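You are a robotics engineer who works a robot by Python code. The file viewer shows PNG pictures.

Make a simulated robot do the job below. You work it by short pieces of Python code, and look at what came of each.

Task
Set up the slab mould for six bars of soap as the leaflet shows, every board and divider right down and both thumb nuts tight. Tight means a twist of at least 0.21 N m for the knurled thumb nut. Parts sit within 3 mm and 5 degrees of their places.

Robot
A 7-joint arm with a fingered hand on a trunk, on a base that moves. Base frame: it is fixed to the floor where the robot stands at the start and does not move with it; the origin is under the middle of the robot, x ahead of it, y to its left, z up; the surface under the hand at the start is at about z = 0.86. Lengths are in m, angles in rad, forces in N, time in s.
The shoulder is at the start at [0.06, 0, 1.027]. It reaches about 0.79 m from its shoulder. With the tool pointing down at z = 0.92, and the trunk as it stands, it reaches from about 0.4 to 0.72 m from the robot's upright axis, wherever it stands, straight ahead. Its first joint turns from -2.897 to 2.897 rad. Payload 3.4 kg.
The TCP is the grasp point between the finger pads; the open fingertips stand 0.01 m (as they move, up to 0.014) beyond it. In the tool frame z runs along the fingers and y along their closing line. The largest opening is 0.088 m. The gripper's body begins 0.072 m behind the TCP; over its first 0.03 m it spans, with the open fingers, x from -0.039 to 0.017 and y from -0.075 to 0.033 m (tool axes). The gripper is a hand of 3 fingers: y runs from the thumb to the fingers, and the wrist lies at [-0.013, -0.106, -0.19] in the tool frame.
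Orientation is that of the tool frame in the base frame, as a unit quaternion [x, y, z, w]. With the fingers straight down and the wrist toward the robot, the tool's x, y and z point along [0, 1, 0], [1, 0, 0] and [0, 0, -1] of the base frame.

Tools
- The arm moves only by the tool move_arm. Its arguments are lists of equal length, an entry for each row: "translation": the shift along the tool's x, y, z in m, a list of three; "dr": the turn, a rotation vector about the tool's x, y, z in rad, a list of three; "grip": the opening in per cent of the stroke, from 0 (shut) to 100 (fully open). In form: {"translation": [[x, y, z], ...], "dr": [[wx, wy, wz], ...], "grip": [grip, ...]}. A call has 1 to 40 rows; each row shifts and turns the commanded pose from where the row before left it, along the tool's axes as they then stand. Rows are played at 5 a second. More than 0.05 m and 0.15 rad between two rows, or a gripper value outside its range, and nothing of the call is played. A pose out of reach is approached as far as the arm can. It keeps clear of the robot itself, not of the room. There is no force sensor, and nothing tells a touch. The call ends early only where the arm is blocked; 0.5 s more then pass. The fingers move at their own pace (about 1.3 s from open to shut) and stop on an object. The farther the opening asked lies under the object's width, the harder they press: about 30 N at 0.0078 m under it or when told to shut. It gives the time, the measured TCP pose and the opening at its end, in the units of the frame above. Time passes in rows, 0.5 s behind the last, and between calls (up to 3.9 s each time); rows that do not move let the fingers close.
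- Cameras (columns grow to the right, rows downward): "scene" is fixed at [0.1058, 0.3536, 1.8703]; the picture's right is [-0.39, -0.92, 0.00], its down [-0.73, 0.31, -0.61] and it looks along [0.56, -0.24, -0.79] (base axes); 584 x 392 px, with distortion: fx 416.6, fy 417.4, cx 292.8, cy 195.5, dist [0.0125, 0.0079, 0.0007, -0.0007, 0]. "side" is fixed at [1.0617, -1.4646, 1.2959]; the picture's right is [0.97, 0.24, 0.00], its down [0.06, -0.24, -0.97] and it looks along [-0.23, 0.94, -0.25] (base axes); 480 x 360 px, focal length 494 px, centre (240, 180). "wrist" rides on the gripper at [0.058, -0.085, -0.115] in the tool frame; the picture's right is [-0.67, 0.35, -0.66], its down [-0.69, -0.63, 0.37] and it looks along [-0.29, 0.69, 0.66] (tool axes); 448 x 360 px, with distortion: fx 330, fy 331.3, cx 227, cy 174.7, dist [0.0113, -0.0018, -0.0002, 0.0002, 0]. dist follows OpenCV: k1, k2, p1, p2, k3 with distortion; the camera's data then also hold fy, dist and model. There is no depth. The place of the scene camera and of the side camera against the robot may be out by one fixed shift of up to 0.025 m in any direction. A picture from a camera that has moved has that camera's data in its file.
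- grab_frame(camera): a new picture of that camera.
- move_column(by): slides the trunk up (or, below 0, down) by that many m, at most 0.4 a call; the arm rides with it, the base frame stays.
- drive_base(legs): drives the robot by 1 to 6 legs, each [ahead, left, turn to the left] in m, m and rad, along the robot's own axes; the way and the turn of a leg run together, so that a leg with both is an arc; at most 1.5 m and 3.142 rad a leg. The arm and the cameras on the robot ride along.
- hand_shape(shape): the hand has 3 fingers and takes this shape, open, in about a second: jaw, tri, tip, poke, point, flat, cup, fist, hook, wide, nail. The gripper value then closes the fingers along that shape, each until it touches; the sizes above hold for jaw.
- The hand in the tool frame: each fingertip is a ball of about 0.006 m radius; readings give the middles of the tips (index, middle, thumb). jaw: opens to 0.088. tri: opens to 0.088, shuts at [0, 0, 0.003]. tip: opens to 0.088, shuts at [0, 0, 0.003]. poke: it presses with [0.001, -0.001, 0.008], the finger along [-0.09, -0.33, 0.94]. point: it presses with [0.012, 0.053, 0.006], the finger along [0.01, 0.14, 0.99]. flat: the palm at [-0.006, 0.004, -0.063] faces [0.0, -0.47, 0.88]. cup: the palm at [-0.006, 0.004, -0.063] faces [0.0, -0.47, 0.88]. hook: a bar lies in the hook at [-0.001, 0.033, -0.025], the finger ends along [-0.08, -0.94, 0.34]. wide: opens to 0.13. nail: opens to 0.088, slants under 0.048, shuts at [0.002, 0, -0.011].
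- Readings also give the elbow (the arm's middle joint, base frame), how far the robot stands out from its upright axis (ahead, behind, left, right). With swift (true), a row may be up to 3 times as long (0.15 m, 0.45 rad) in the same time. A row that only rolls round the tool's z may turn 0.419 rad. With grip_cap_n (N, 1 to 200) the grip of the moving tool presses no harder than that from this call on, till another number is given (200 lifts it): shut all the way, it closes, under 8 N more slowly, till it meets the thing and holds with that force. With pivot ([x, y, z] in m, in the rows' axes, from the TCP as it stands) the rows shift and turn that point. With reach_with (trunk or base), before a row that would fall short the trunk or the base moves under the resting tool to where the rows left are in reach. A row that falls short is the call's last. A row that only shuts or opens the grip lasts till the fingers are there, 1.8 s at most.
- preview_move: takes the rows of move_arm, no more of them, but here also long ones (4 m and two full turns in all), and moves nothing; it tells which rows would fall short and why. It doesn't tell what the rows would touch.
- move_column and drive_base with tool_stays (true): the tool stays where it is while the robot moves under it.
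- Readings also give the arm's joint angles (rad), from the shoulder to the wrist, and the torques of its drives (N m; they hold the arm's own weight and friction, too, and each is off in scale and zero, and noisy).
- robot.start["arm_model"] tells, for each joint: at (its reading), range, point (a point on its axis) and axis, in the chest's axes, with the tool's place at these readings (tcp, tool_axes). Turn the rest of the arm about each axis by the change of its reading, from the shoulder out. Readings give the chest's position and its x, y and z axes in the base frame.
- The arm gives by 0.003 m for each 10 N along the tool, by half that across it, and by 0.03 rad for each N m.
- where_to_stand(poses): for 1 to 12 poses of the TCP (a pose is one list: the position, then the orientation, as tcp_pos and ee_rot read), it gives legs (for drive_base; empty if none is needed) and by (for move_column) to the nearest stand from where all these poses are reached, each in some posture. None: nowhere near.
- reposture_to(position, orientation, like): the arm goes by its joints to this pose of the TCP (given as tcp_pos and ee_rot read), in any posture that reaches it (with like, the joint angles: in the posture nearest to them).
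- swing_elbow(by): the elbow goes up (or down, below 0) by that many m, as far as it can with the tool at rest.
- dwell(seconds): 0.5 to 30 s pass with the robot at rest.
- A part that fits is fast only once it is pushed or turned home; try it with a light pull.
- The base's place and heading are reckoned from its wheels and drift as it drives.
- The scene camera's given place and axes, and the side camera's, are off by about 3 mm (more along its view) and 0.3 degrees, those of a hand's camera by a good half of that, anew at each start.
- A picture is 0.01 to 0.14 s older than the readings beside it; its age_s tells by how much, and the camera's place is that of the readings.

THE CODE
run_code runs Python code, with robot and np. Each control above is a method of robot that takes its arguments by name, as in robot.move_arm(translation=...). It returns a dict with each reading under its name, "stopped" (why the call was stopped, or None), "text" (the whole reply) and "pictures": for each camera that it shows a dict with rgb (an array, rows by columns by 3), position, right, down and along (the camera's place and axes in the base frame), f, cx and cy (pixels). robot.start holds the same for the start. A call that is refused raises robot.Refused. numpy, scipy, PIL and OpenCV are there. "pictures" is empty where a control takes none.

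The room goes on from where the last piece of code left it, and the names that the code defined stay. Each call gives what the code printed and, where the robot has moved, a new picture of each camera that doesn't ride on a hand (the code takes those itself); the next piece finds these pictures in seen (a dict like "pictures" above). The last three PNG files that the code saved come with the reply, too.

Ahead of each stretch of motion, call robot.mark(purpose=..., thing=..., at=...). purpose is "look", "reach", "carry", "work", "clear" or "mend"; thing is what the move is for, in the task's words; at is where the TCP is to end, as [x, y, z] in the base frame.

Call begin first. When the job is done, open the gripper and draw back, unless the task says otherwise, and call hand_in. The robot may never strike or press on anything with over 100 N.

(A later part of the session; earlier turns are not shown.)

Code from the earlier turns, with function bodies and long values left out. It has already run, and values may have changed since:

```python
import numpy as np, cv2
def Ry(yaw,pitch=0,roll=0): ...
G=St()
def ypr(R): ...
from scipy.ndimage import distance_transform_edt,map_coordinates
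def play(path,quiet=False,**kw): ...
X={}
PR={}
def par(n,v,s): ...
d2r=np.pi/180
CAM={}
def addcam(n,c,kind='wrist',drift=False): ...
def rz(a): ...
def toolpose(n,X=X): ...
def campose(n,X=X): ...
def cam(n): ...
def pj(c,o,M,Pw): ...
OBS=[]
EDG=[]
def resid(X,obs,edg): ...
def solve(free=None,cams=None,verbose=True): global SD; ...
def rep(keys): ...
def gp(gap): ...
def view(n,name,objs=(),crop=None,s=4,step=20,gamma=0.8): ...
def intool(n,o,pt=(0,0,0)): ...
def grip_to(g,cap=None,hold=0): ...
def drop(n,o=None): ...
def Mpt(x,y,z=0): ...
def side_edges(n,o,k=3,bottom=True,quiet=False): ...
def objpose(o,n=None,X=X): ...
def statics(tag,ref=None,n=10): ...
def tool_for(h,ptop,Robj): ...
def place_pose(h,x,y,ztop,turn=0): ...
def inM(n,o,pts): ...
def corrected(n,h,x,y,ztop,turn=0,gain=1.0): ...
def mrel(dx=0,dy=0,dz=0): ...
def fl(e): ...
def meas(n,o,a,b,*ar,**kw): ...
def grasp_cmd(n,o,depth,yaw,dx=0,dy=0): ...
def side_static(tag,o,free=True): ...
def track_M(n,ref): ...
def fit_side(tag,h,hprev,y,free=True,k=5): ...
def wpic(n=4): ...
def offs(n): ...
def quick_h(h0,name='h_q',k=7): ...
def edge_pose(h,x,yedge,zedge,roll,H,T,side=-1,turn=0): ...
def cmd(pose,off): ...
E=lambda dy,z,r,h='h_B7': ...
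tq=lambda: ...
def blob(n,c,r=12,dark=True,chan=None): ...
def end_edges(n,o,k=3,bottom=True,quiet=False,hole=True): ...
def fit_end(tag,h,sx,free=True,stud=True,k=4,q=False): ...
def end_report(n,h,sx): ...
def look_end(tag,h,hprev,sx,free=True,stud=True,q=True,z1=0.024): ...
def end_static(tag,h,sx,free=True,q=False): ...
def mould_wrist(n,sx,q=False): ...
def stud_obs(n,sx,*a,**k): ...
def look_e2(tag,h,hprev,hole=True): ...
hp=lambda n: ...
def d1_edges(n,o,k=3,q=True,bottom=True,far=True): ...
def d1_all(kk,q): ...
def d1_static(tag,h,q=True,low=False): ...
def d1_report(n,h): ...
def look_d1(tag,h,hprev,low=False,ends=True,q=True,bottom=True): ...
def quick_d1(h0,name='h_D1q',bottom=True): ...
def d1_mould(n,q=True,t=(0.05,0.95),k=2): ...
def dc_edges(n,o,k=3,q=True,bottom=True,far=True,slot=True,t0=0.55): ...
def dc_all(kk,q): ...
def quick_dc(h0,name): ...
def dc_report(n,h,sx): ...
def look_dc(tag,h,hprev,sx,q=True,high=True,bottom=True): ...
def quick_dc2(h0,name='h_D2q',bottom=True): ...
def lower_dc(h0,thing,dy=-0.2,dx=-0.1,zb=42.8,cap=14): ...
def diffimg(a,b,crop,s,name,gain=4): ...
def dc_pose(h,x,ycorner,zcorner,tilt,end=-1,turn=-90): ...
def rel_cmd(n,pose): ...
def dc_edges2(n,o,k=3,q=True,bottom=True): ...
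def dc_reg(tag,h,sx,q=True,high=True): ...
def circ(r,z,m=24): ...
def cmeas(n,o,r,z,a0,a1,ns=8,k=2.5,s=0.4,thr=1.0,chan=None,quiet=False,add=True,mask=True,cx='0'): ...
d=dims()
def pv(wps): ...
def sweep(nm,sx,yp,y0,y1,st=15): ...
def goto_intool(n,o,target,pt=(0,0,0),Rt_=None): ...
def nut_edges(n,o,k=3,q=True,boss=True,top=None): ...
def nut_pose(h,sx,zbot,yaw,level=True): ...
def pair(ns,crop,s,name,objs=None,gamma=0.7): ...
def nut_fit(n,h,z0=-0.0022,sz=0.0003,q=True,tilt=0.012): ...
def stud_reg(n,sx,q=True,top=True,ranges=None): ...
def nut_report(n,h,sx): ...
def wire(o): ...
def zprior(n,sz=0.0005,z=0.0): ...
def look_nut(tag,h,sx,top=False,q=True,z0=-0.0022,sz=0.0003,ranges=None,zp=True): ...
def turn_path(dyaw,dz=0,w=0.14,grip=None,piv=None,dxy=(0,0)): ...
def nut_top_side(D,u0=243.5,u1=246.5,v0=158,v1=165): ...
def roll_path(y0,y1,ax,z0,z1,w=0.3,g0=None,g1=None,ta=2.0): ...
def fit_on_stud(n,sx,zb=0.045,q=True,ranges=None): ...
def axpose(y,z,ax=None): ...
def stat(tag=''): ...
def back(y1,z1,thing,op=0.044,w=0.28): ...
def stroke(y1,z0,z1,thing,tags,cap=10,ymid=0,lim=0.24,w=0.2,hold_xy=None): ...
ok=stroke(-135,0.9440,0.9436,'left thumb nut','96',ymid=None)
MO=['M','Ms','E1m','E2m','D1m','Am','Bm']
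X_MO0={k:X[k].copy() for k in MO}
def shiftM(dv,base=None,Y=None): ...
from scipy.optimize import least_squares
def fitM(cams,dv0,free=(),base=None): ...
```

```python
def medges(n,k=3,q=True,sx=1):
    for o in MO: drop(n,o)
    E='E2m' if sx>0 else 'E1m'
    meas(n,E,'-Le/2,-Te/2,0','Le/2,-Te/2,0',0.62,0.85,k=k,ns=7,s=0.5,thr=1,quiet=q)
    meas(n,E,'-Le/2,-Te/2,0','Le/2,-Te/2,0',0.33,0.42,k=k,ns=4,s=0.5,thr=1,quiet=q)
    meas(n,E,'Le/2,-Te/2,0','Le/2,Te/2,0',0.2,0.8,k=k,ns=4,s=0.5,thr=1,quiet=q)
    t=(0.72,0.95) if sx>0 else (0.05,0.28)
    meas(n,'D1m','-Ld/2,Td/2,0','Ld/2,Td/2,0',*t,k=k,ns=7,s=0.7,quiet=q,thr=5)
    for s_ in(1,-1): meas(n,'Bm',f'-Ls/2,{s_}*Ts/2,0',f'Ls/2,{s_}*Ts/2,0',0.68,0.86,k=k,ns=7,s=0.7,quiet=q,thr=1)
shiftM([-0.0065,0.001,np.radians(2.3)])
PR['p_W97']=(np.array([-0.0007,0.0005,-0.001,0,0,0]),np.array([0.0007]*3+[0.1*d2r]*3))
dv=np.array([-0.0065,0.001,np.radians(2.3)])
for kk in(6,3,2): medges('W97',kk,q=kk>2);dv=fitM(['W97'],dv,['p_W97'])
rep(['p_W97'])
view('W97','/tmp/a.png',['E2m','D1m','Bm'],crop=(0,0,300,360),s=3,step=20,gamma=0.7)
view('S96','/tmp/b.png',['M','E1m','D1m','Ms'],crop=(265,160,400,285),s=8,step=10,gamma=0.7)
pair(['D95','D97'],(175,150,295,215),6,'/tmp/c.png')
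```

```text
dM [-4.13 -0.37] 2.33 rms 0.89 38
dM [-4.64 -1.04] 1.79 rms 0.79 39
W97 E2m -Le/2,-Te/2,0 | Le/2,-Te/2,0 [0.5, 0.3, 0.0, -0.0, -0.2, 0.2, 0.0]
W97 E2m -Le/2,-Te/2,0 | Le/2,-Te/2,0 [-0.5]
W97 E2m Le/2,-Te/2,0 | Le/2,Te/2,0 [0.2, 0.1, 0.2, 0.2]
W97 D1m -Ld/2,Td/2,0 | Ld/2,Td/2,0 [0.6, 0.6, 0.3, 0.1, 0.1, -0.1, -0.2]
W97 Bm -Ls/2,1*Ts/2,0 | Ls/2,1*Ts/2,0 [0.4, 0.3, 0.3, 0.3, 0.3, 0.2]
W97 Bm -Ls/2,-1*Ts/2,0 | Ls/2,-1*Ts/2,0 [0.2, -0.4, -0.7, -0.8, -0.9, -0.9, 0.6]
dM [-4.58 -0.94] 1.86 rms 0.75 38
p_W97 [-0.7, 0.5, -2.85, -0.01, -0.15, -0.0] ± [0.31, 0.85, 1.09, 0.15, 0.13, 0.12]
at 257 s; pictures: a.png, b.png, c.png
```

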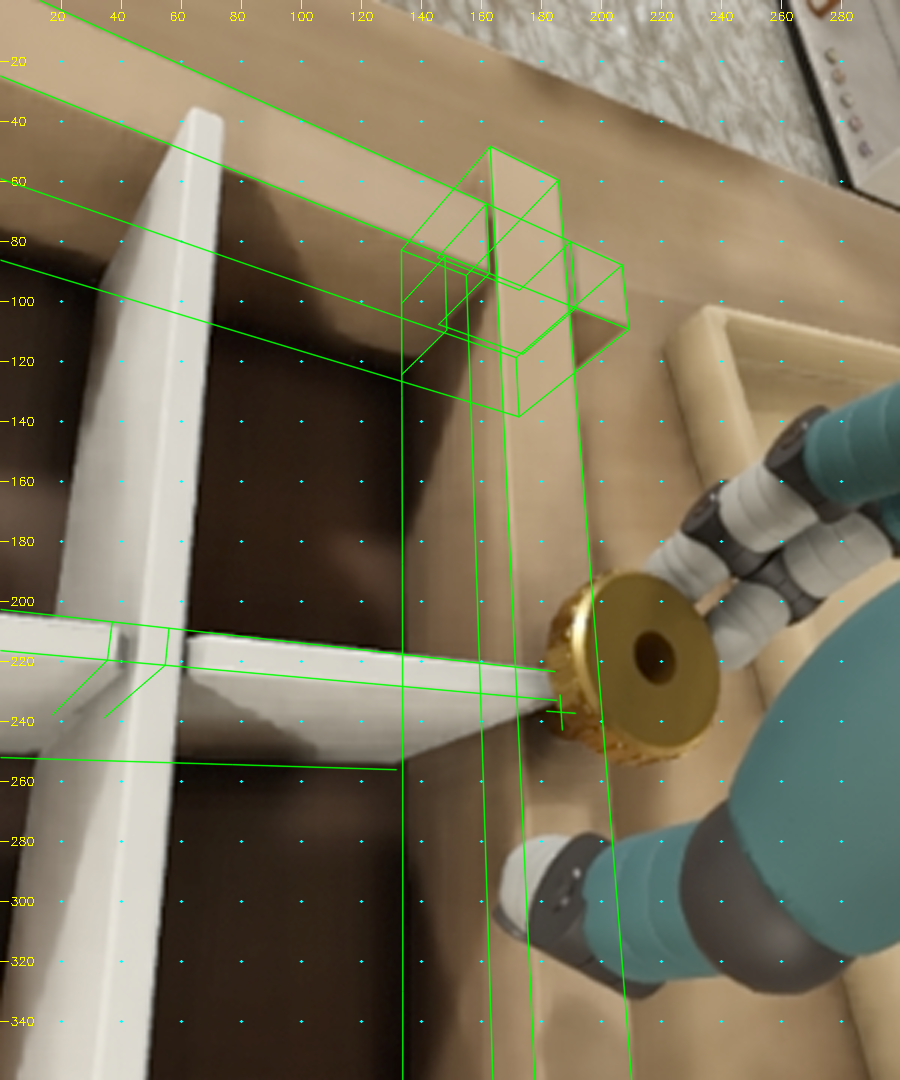

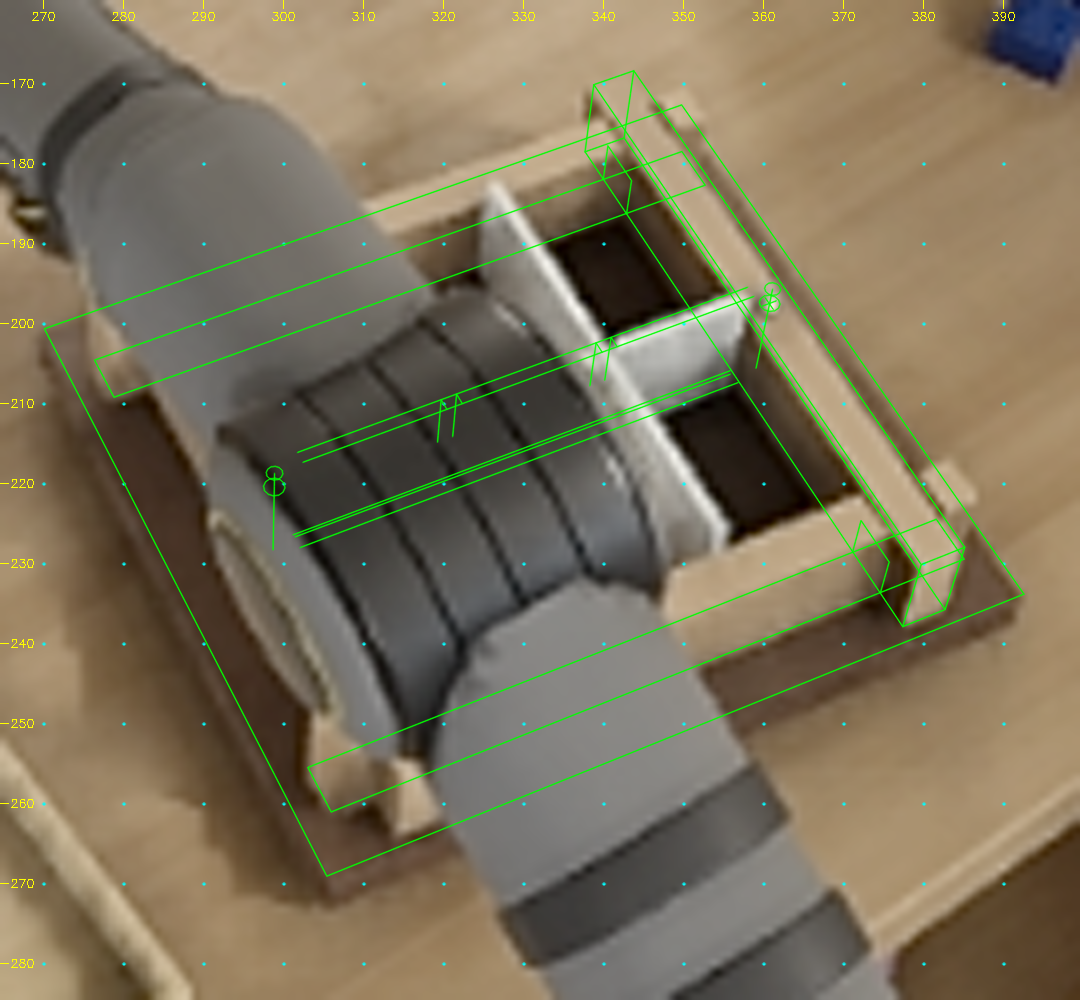

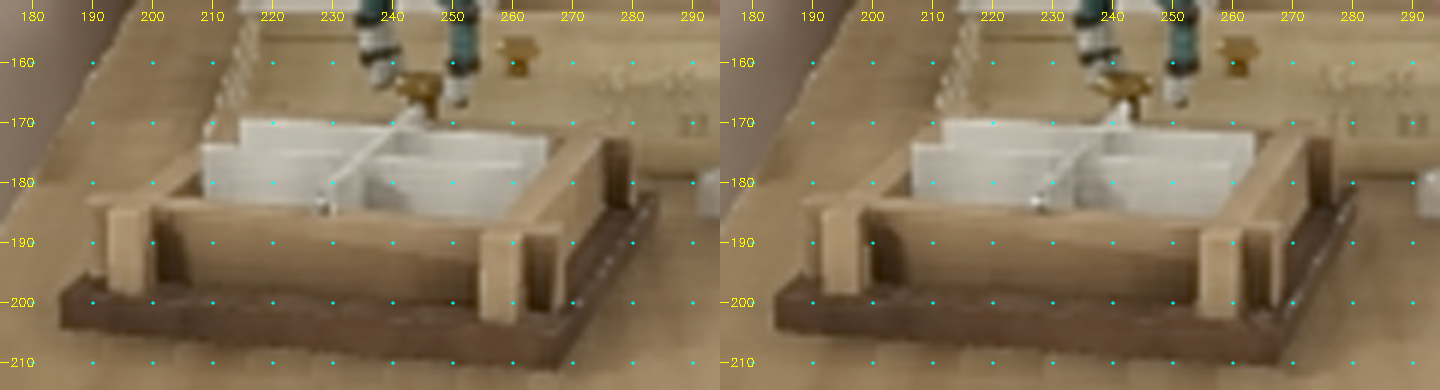

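```python
def img_fitM(n0,n1,dv_old,dv0,base=None,show=None):
    """differential: edges of the mould measured in n0 (pose dv_old) and n1; same residual pattern"""
    pass
def base_edges(n,k=2.0,q=True):
    for o in MO: drop(n,o)
    kw=dict(k=k,s=0.3,quiet=q,thr=3)
    if n[0]=='S':
        meas(n,'M','Bx/2,-By/2,-0.006','Bx/2,By/2,-0.006',0.1,0.95,ns=14,**kw)
        meas(n,'M','-Bx/2,By/2,-0.014','Bx/2,By/2,-0.014',0.55,0.95,ns=8,**kw)
        meas(n,'E2m','-Le/2,-Te/2,0','Le/2,-Te/2,0',0.86,0.97,ns=3,**kw) if 0 else None
def offs_of(n):
    return [(e[1],e[4],resid(X,[],[e])*e[7]) for e in EDG if e[0]==n and e[1] in MO]
import cv2
def patch_shift(n0,n1,box):
    a=CAM[n0]['c']['f32'].mean(2).astype(np.float32);b=CAM[n1]['c']['f32'].mean(2).astype(np.float32)
    x0,y0,x1,y1=box;T=a[y0:y1,x0:x1];best=None
    def f(v):
        yy,xx=np.mgrid[y0:y1,x0:x1];w=map_coordinates(b,[yy+v[1],xx+v[0]],order=3);A=np.c_[w.ravel(),np.ones(w.size)]
        return A@np.linalg.lstsq(A,T.ravel(),rcond=None)[0]-T.ravel()
    r=cv2.matchTemplate(b[y0-8:y1+8,x0-8:x1+8],T,cv2.TM_CCOEFF_NORMED);iy,ix=np.unravel_index(r.argmax(),r.shape)
    s=least_squares(f,[ix-8+0.01,iy-8+0.01]);return s.x,np.sqrt(np.mean(s.fun**2))
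def diff_fit(pairs,base,dv0=(0,0,0)):
    """pairs: (n0,n1,box,point in M); returns planar shift relative to base"""
    ms=[]
    for n0,n1,box,pt in pairs:
        sh,e=patch_shift(n0,n1,box);print(n1,box,sh.round(2),round(e,1));ms.append((n1,sh,np.array(pt)))
    def f(x):
        Y=shiftM(x,base,dict(X));Y0=shiftM([0,0,0],base,dict(X));out=[]
        for n1,sh,pt in ms:
            c0,M_=campose(n1);u=[]
            for Z in(Y0,Y):
                p,R=objpose('M',None,Z);u.append(pj(CAM[n1]['c'],c0,M_,(p+R@pt)[None])[0])
            out.append(u[1]-u[0]-sh)
        return np.concatenate(out)
    s=least_squares(f,dv0,x_scale=1e-3);print('dM',(s.x[:2]*1000).round(2),np.degrees(s.x[2]).round(2),'res',s.fun.round(2));return s.x
prs=[('S95','S97',(296,244,322,272),(0.105,0.11,0.02)),('S95','S97',(266,184,286,212),(0.11,-0.1,0.02)),('S95','S97',(320,178,332,196),(-0.03,-0.08,0.045)),('S95','S97',(326,222,356,250),(0.0,0.09,0.035)),
     ('D95','D97',(182,181,204,207),(-0.105,0.11,0.02)),('D95','D97',(252,184,272,212),(-0.105,-0.11,0.02)),('D95','D97',(270,170,287,190),(0.105,-0.11,0.02))]
dvs=diff_fit(prs,X_MO0)
shiftM(dvs);print('left stud',Mpt(d.Ns,0,0),'right stud',Mpt(-d.Ns,0,0))
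PR['p_W97']=(np.zeros(6),np.array([0.002]*3+[0.15*d2r]*3))
for kk in(3,2): medges('W97',kk,q=kk>2);solve(['p_W97'],['W97'],kk==2)
def fit_nut2(n,sx,zb,q=True,rng=(130,230)):
    o='nut_'+n
    par(o,np.r_[Mpt(sx*d.Ns,0,zb+d.Hn),0,0,0],[0.0003,0.0003,0.005,0.001,0.01,0.01])
    for kk in (6,3,2):
        drop(n,o);cmeas(n,o,'Rh','0',0,330,12,s=0.3,k=kk,quiet=q or kk>2,mask=False)
        solve([o,'p_'+n],[n],kk==2)
    rep([o,'p_'+n]);e=inM(n,o,[[0,0,-d.Hn],[0,0,0]])-[sx*d.Ns*1000,0,0];print('bottom/top in M',e.round(2).tolist(),'top in tool',intool(n,o).round(2),offs(n))
    return o
o=fit_nut2('W97',1,0.0415,q=False)
```

```text
S97 (296, 244, 322, 272) [2.85 2.94] 8.9
S97 (266, 184, 286, 212) [-0.   3.1] 7.9
S97 (320, 178, 332, 196) [0.03 1.82] 12.8
S97 (326, 222, 356, 250) [1.85 1.84] 13.1
D97 (182, 181, 204, 207) [-0.96  0.03] 6.2
D97 (252, 184, 272, 212) [-0.29 -0.75] 8.3
D97 (270, 170, 287, 190) [-2.76 -0.06] 7.9
dM [-6.51  0.81] 2.1 res [-0.09 -0.19 -0.05  0.02 -0.36 -0.12  0.09 -0.27 -0.26  0.19 -0.29  0.23 -0.13 -0.5 ]
left stud [0.703  0.0781 0.8816] right stud [ 0.7062 -0.1175  0.8816]
W97 E2m -Le/2,-Te/2,0 | Le/2,-Te/2,0 [0.7, 0.4, 0.2, 0.2, -0.0, 0.4, 0.2]
W97 E2m -Le/2,-Te/2,0 | Le/2,-Te/2,0 []
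W97 E2m Le/2,-Te/2,0 | Le/2,Te/2,0 [0.1, 0.1, 0.2, 0.2]
W97 D1m -Ld/2,Td/2,0 | Ld/2,Td/2,0 []
W97 Bm -Ls/2,1*Ts/2,0 | Ls/2,1*Ts/2,0 [0.4, 0.4, 0.4, 0.5, 0.5, 0.4]
W97 Bm -Ls/2,-1*Ts/2,0 | Ls/2,-1*Ts/2,0 [0.5, -0.0, -0.2, -0.3, -0.4, -0.4, 1.1]
rms 2.5 n 34 it 1
W97 nut_W97 Rh 0 [0.1, 0.0, 0.2, 0.0, 0.0, 0.0, 0.2, -0.0, 0.1, 0.1, 0.1, 0.0]
rms 0.48 n 36 it 0
nut_W97 [702.86, 77.97, 946.24, -0.0, 0.15, 0.09] ± [0.27, 0.28, 0.41, 0.06, 0.53, 0.55]
p_W97 [-0.17, 0.2, -0.68, -0.09, -0.03, -0.03] ± [0.42, 0.44, 0.56, 0.14, 0.14, 0.13]
bottom/top in M [[-0.05, 0.14, 41.42], [-0.11, 0.1, 64.62]] top in tool [ 4.51  7.95 -3.02] (array([ 0.0015,  0.0022, -0.0008]), array([ 0.0017,  0.0007, -0.0062]))
at 257 s; pictures: none, as the robot has not moved
```

```python
for n in('W95','W97'):
    if n=='W95': shiftM([0,0,0])
    else: shiftM(dvs)
    for s_ in(1,-1): meas(n,'D1m',f'-Ld/2,{s_}*Td/2,0',f'Ld/2,{s_}*Td/2,0',0.55,0.95,k=5,ns=12,s=0.5,add=False,pol=-s_)
    for s_ in(1,-1): meas(n,'D1m',f'-Ld/2,{s_}*Td/2,0',f'Ld/2,{s_}*Td/2,0',0.55,0.95,k=5,ns=12,s=0.5,add=False,pol=s_)
    view(n,'/tmp/a%s.png'%n,['E2m','D1m','Bm'],crop=(0,20,260,300),s=4,step=20,gamma=0.7)
```

```text
W95 D1m -Ld/2,1*Td/2,0 | Ld/2,1*Td/2,0 [3.7, 4.1, 2.6, 2.4, 2.2, 2.4, 2.2, 2.0, 2.0]
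W95 D1m -Ld/2,-1*Td/2,0 | Ld/2,-1*Td/2,0 [2.2, -2.1, -2.4]
W95 D1m -Ld/2,1*Td/2,0 | Ld/2,1*Td/2,0 [0.2, 1.2, 0.0, -0.2, -0.2, -0.1, -0.3, -0.2, -0.2]
W95 D1m -Ld/2,-1*Td/2,0 | Ld/2,-1*Td/2,0 [-0.5, 4.6, 0.8, 0.7, 0.4, 0.2, -0.1, -0.4, -0.4]
W97 D1m -Ld/2,1*Td/2,0 | Ld/2,1*Td/2,0 [3.9, 3.1]
W97 D1m -Ld/2,-1*Td/2,0 | Ld/2,-1*Td/2,0 [-3.8, 3.8, -5.1]
W97 D1m -Ld/2,1*Td/2,0 | Ld/2,1*Td/2,0 [5.0, 4.9, 4.5, 4.5, 4.4, 4.1, 4.0]
W97 D1m -Ld/2,-1*Td/2,0 | Ld/2,-1*Td/2,0 [-3.5, -2.8, 5.0, 4.3, 3.9, -3.5]
at 257 s; pictures: aW95.png, aW97.png
```

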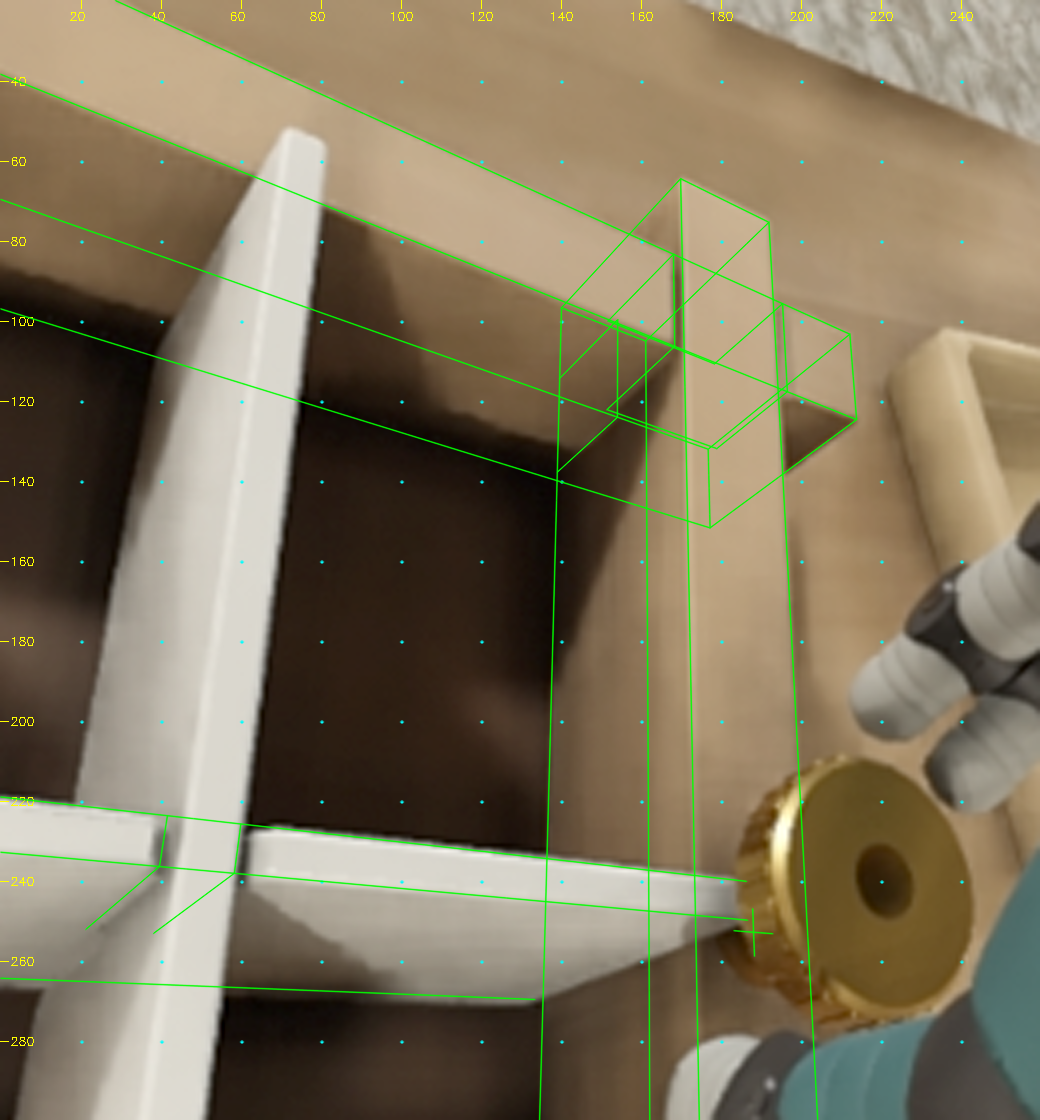

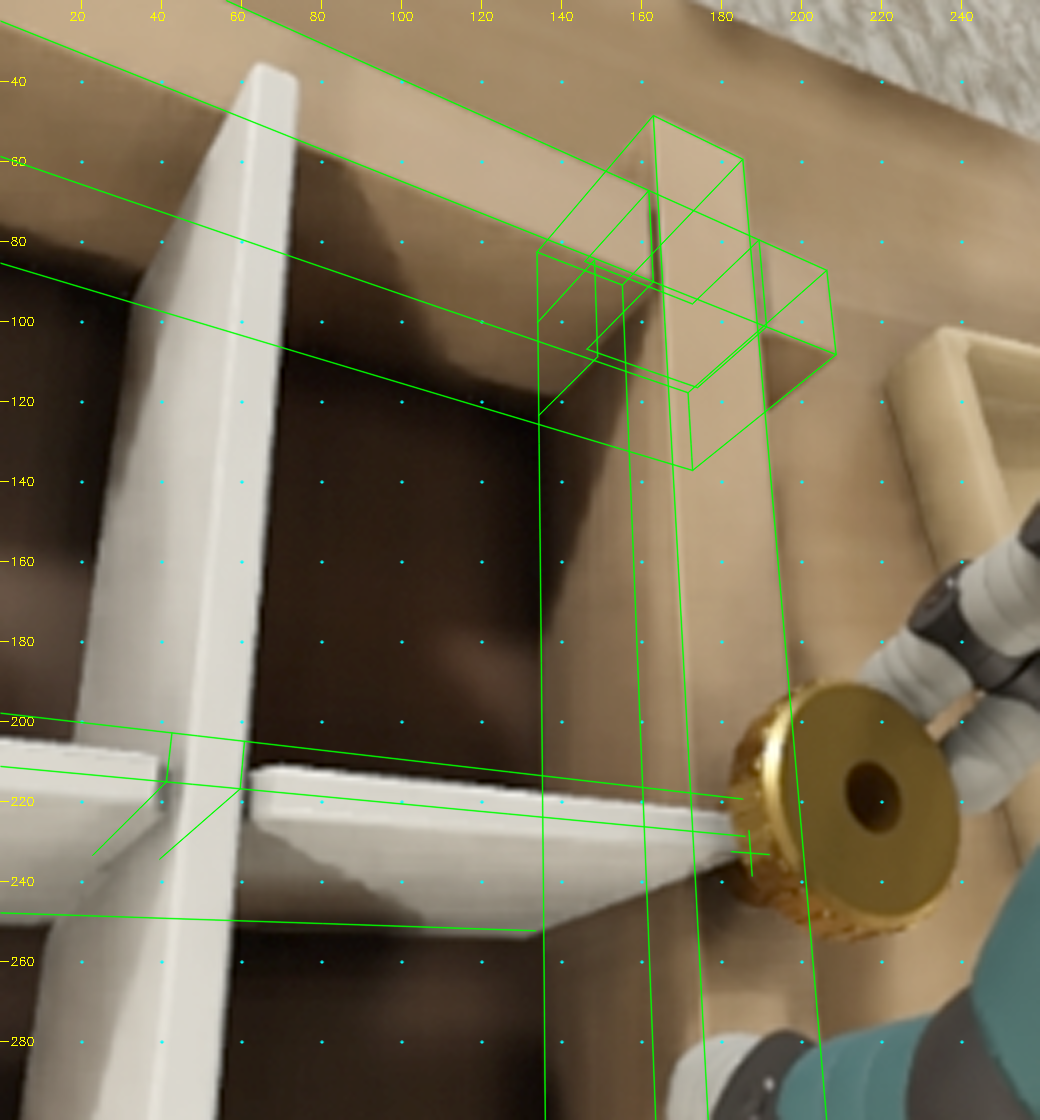

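```python
shiftM(dvs)
PIV=np.array([-0.0012,-0.0008,0.])
AX=Mpt(d.Ns,0,0)[:2]-[0.0007,0.0010]
y0=ypr(G.Rc)[0]
p1,R1=axpose(y0-6,0.9470)
pth=[(G.pc+(p1-G.pc)*f,Ry(y0-6*f*f),G.grip) for f in(0.25,0.65,1.0)]
sv=(G.pc.copy(),G.Rc.copy());G.pc,G.Rc=p1,R1
pth2=roll_path(y0-6,75,AX,0.9480,0.9480,w=0.2,ta=1.0);G.pc,G.Rc=sv
p2,R2=axpose(75,0.9455);pth2[-1]=((pth2[-1][0]+p2)/2,R2,G.grip);pth2.append((p2,R2,G.grip))
robot.mark(purpose='mend',thing='left thumb nut: centre the hand again after the mould slid',at=p2.tolist())
play(pth+pth2,quiet=True);stat('there')
addcam('W98',wpic(8));statics('98','W98')
view('W98','/tmp/a.png',['E2m','D1m','Am'],s=3,step=20,gamma=0.7)
```

```text
there yaw 74.5 (cmd 75.0) axis [704.6  76.3] z 947.9 cmd 945.5 gap 0.0434 tau [0.26, -8.75, 5.39, -1.75, 0.42, -0.23, 0.12]
at 260 s; pictures: scene, side, a.png
```

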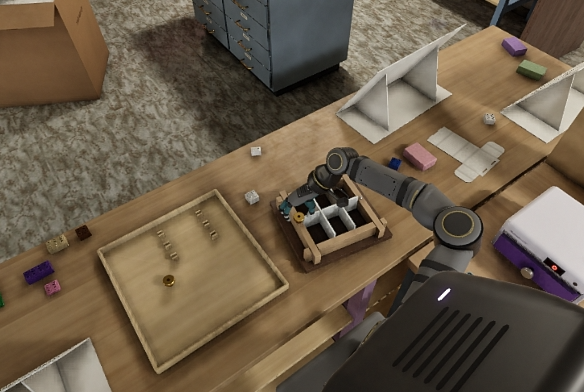

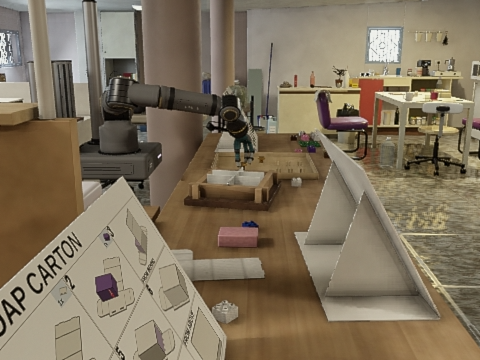

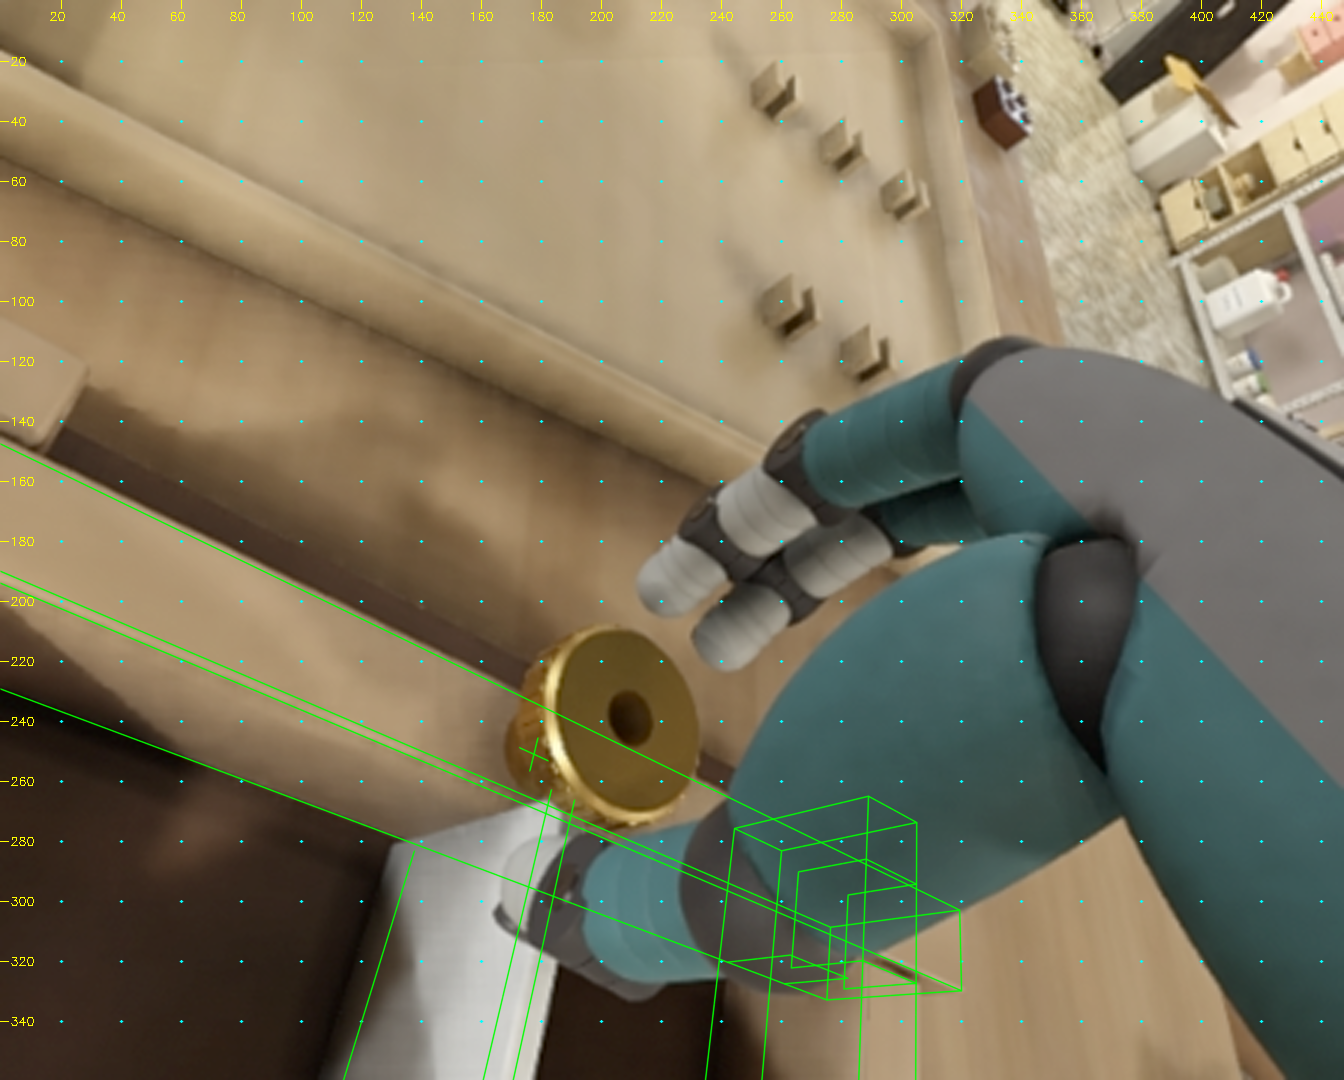

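```python
n='W98'
PR['p_'+n]=(np.array([-0.0003,0.0003,-0.0008,0,0,0]),np.array([0.001]*3+[0.12*d2r]*3))
def e2edges(n,k,q=True):
    for o in MO: drop(n,o)
    meas(n,'E2m','-Le/2,-Te/2,0','Le/2,-Te/2,0',0.57,0.85,k=k,ns=10,s=0.5,thr=2,quiet=q)
for kk in(4,2): e2edges(n,kk,kk>2);solve(['p_'+n],[n],kk==2)
o=fit_nut2(n,1,0.0414,q=False)
view('W98','/tmp/a.png',['E2m','D1m'],crop=(90,200,250,360),s=6,step=10,gamma=0.8)
view('W98','/tmp/b.png',[],crop=(90,200,250,360),s=6,step=10,gamma=0.8)
view('S98','/tmp/c.png',[],crop=(265,160,400,285),s=8,step=10,gamma=0.7)
```

```text
W98 E2m -Le/2,-Te/2,0 | Le/2,-Te/2,0 [-0.1, -0.1, -0.1, 0.0, -0.0, -0.0, 0.1, -0.0, 0.1, 0.0]
rms 0.15 n 10 it 0
W98 nut_W98 Rh 0 [0.2, 0.1, 0.2, 0.0, 0.1, 0.3, 0.0, 0.1, 0.2, -0.0, 0.2, 0.1]
rms 0.41 n 22 it 0
nut_W98 [702.92, 77.96, 946.18, -0.0, 0.23, -0.24] ± [0.29, 0.28, 0.57, 0.06, 0.54, 0.54]
p_W98 [0.22, 0.08, -1.61, -0.02, -0.01, 0.04] ± [0.53, 0.39, 0.73, 0.12, 0.12, 0.1]
bottom/top in M [[-0.03, -0.05, 41.35], [-0.12, 0.04, 64.55]] top in tool [ 1.91 -1.    0.26] (array([0.0037, 0.0002, 0.0009]), array([ 0.0031, -0.0012, -0.0073]))
at 260 s; pictures: a.png, b.png, c.png
```

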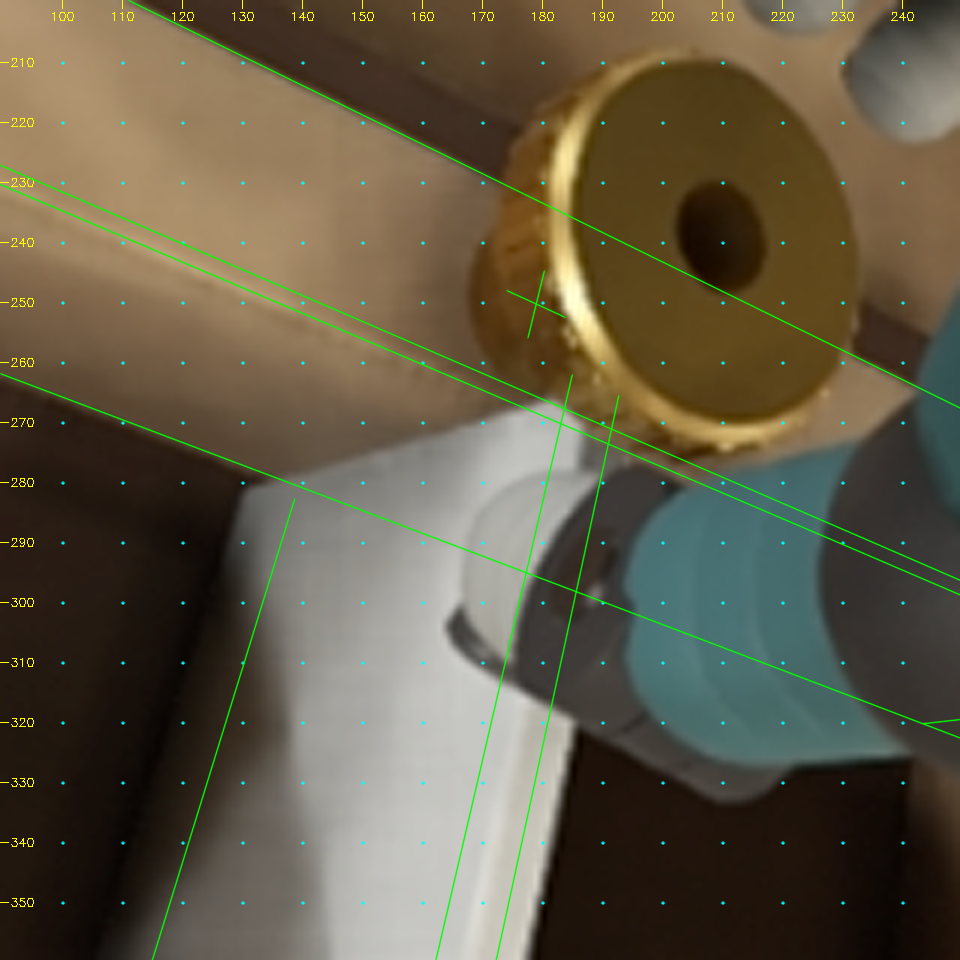

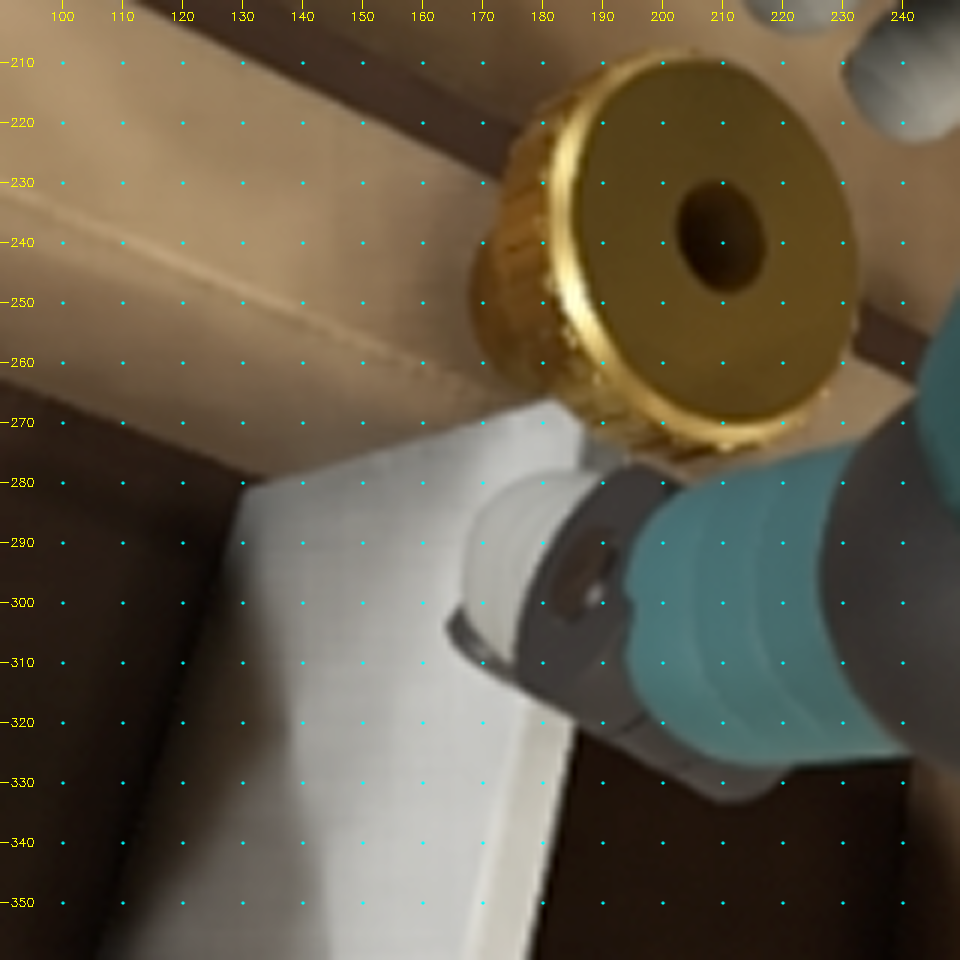

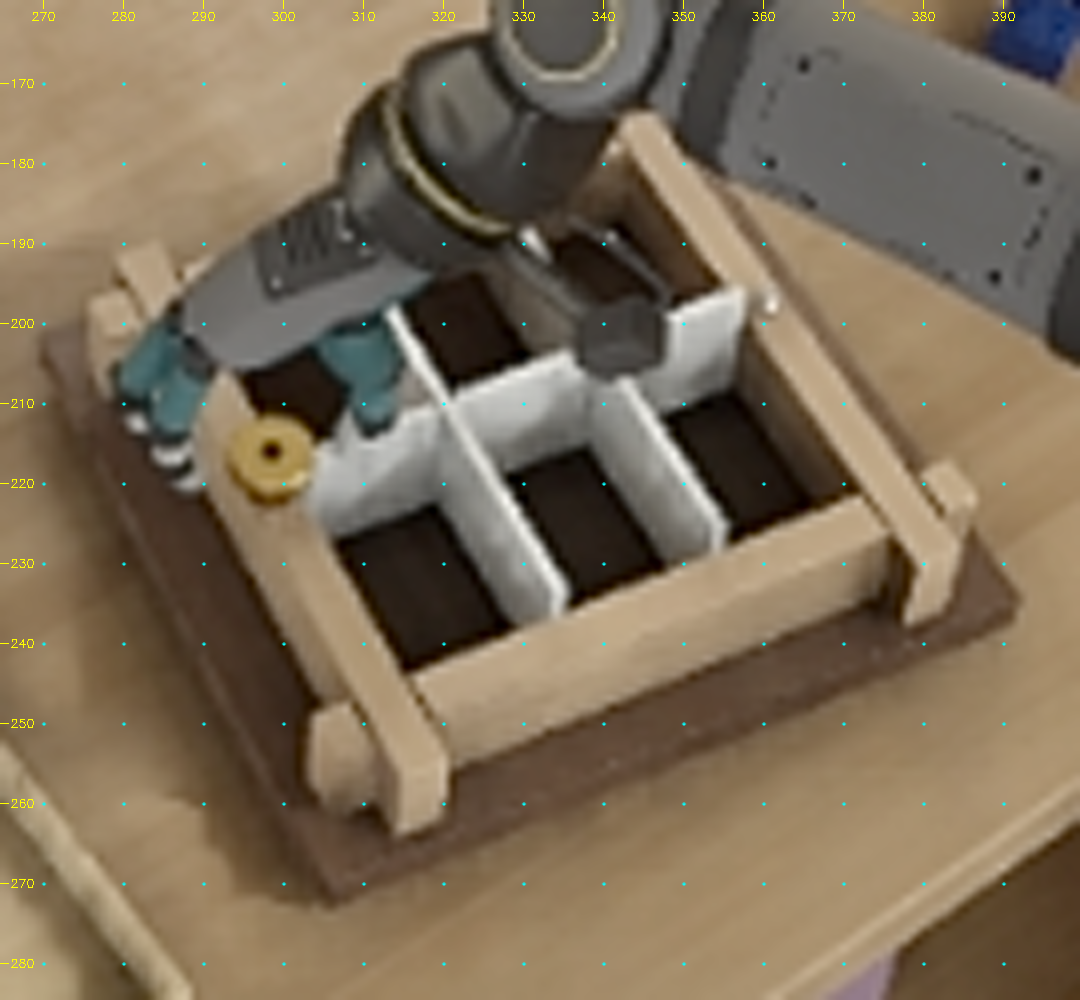

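```python
print(wire('D1m'),d.Td,d.Hd,d.Ld)
X['D1x']=X['D1m'].copy()
_wire0=wire
def wire(o): return _wire0('D1m' if o=='D1x' else o)
par('D1x',X['D1m']+[0.002,0,0,0,0,0],[0.004,0.002,0.001,0.03,0.08,0.01])
for kk in(4,2.5):
    for n in('W97','W98'): drop(n,'D1x')
    q=kk>3
    meas('W97','D1x','-Ld/2,Td/2,0','Ld/2,Td/2,0',0.72,0.95,k=kk,ns=7,s=0.5,quiet=q,thr=5)
    meas('W97','D1x','-Ld/2,Td/2,0','Ld/2,Td/2,0',0.58,0.64,k=kk,ns=3,s=0.5,quiet=q,thr=5)
    meas('W97','D1x','-Ld/2,-Td/2,-Hd','Ld/2,-Td/2,-Hd',0.8,0.97,k=kk,ns=7,s=0.5,quiet=q,thr=5)
    meas('W97','D1x','Ld/2,-Td/2,0','Ld/2,-Td/2,-Hd',0.2,0.9,k=kk,ns=7,s=0.5,quiet=q,thr=5)
    meas('W98','D1x','-Ld/2,-Td/2,0','Ld/2,-Td/2,0',0.78,0.86,k=kk,ns=6,s=0.5,quiet=q,thr=5,mask=False)
    meas('W98','D1x','-Ld/2,Td/2,-Hd','Ld/2,Td/2,-Hd',0.93,0.99,k=kk,ns=4,s=0.7,quiet=q,thr=3)
    meas('W98','D1x','Ld/2,Td/2,0','Ld/2,Td/2,-Hd',0.15,0.9,k=kk,ns=7,s=0.5,quiet=q,thr=3)
    solve(['D1x'],['W97','W98'],kk<3)
rep(['D1x'])
print(inM('W98','D1x',[[d.Ld/2,0,0],[d.Ld/2,0,-d.Hd],[-d.Ld/2,0,0],[-d.Ld/2,0,-d.Hd]]).round(1))
view('W98','/tmp/a.png',['D1x'],crop=(90,200,250,360),s=6,step=10,gamma=0.8)
```

```text
[('-Ld/2,Td/2,0', 'Ld/2,Td/2,0'), ('-Ld/2,-Td/2,0', 'Ld/2,-Td/2,0'), ('-Ld/2,-Td/2,-Hd+0.003', 'Ld/2,-Td/2,-Hd+0.003'), ('-1*Nd+-1*Wd/2,-Td/2,0', '-1*Nd+-1*Wd/2,-Td/2,-Dsl'), ('-1*Nd+1*Wd/2,-Td/2,0', '-1*Nd+1*Wd/2,-Td/2,-Dsl'), ('1*Nd+-1*Wd/2,-Td/2,0', '1*Nd+-1*Wd/2,-Td/2,-Dsl'), ('1*Nd+1*Wd/2,-Td/2,0', '1*Nd+1*Wd/2,-Td/2,-Dsl'), ('-1*Nd+-1*Wd/2,-Td/2,0', '-1*Nd+-1*Wd/2,Td/2,0'), ('-1*Nd+1*Wd/2,-Td/2,0', '-1*Nd+1*Wd/2,Td/2,0'), ('1*Nd+-1*Wd/2,-Td/2,0', '1*Nd+-1*Wd/2,Td/2,0'), ('1*Nd+1*Wd/2,-Td/2,0', '1*Nd+1*Wd/2,Td/2,0')] 0.004477236579387223 0.055013157957226846 0.17632606929667755
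W97 D1x -Ld/2,Td/2,0 | Ld/2,Td/2,0 [-0.1, 0.1, -0.0, 0.1, 0.1, 0.1, 0.1]
W97 D1x -Ld/2,Td/2,0 | Ld/2,Td/2,0 [-0.0, 0.1]
W97 D1x -Ld/2,-Td/2,-Hd | Ld/2,-Td/2,-Hd [-0.1, 0.0, -0.1, -0.2]
W97 D1x Ld/2,-Td/2,0 | Ld/2,-Td/2,-Hd [-0.2, -0.2, -0.1, 0.1, 0.2, 0.4, 0.3]
W98 D1x -Ld/2,-Td/2,0 | Ld/2,-Td/2,0 [-0.1, -0.0, -0.1, -0.1, -0.2]
W98 D1x -Ld/2,Td/2,-Hd | Ld/2,Td/2,-Hd [2.6, 0.2, 0.1]
W98 D1x Ld/2,Td/2,0 | Ld/2,Td/2,-Hd [-0.0, 0.1, 0.1, -0.0, 0.2]
rms 0.56 n 91 it 2
D1x [706.29, -19.84, 933.76, 90.98, 1.6, -0.18] ± [0.18, 0.25, 0.38, 0.18, 0.16, 0.36]
[[ 88.   -1.7  52.4]
 [ 88.2  -0.1  -2.6]
 [-88.3  -1.7  51.9]
 [-88.1  -0.2  -3.1]]
at 260 s; pictures: a.png
```

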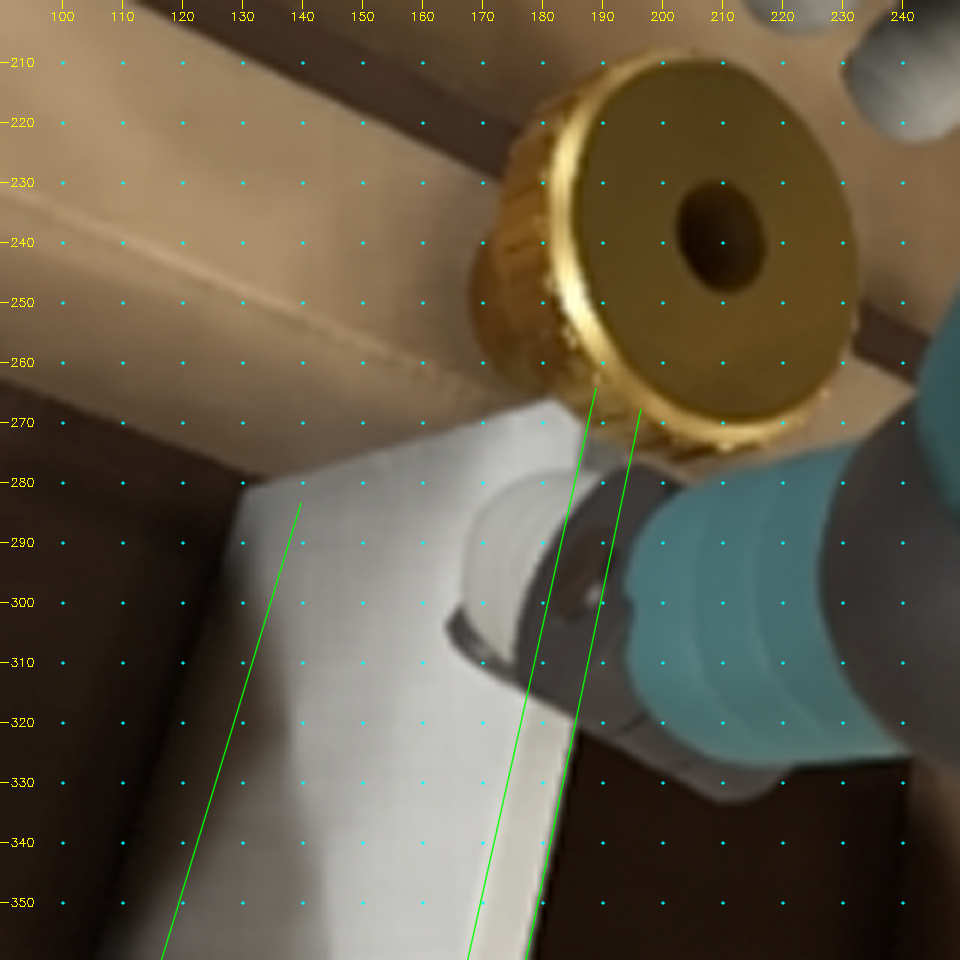

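```python
def hole_xz(n,c=(217,242),y=-0.8):
    """nut top in the tool frame from the hole's pixel, with y pinned by the grip"""
    uv=blob(n,c,12)[0];c_=CAM[n]['c'];p,R=toolpose(n);c0,M_=campose(n)
    s=least_squares(lambda v:pj(c_,c0,M_,(p+R@np.array([v[0],y,v[1]])/1000)[None])[0]-uv,[-1.,-1.]);return s.x.round(1),uv.round(1)
def stroke2(y1,z0,z1,thing,tag,cap=8,w=0.16,hold_xy=None,purpose='work'):
    y0=ypr(G.Rc)[0]
    robot.mark(purpose=purpose,thing=thing+': grip and screw it down',at=axpose(y1,z1)[0].tolist())
    p,R=axpose(y0,z0,hold_xy)
    rows=[(p,R,0)] if np.linalg.norm(p-G.pc)<0.0003 else [(p,R,gp(0.040)),(p,R,gp(0.036)),(p,R,0)]
    play(rows,quiet=True,grip_cap_n=cap);stat('closed')
    addcam('W'+tag+'c',wpic(3));print('   nut x,z in tool',*hole_xz('W'+tag+'c'),G.r['fingertips'])
    play(roll_path(y0,y1,AX,z0,z1,w=w),quiet=True);stat('end')
    addcam('W'+tag,wpic(4));print('   nut x,z in tool',*hole_xz('W'+tag),G.r['fingertips'])
    statics(tag,'W'+tag)
AX=Mpt(d.Ns,0,0)[:2]-[0.0012,0.0008]
stroke2(-52,0.9448,0.9448,'left thumb nut','99',hold_xy=AX+[-0.0015,0])
pair(['S98','S99'],(265,165,395,285),6,'/tmp/b.png')
pair(['W99c','W99'],(110,150,290,330),4,'/tmp/a.png')
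```

```text
closed yaw 74.5 (cmd 75.0) axis [701.8  76.5] z 946.1 cmd 944.8 gap 0.0263 tau [0.19, -9.05, 5.63, -2.18, 0.46, -0.17, 0.1]
   nut x,z in tool [ 0.2 -2.3] [216.1 239.6] [[0.0052, 0.0173, 0.0025], [-0.0094, 0.0179, 0.002], [0.001, -0.0185, 0.0027]]
end yaw -52.3 (cmd -52.0) axis [702.9  79.5] z 945.7 cmd 944.8 gap 0.0225 tau [-0.4, -9.81, -2.83, -7.42, -0.42, -0.46, 0.28]
   nut x,z in tool [-1.5 -1. ] [217.  242.8] [[0.005, 0.0169, 0.0032], [-0.0094, 0.0179, 0.002], [0.0002, -0.0192, 0.0026]]
at 265 s; pictures: scene, side, b.png, a.png
```

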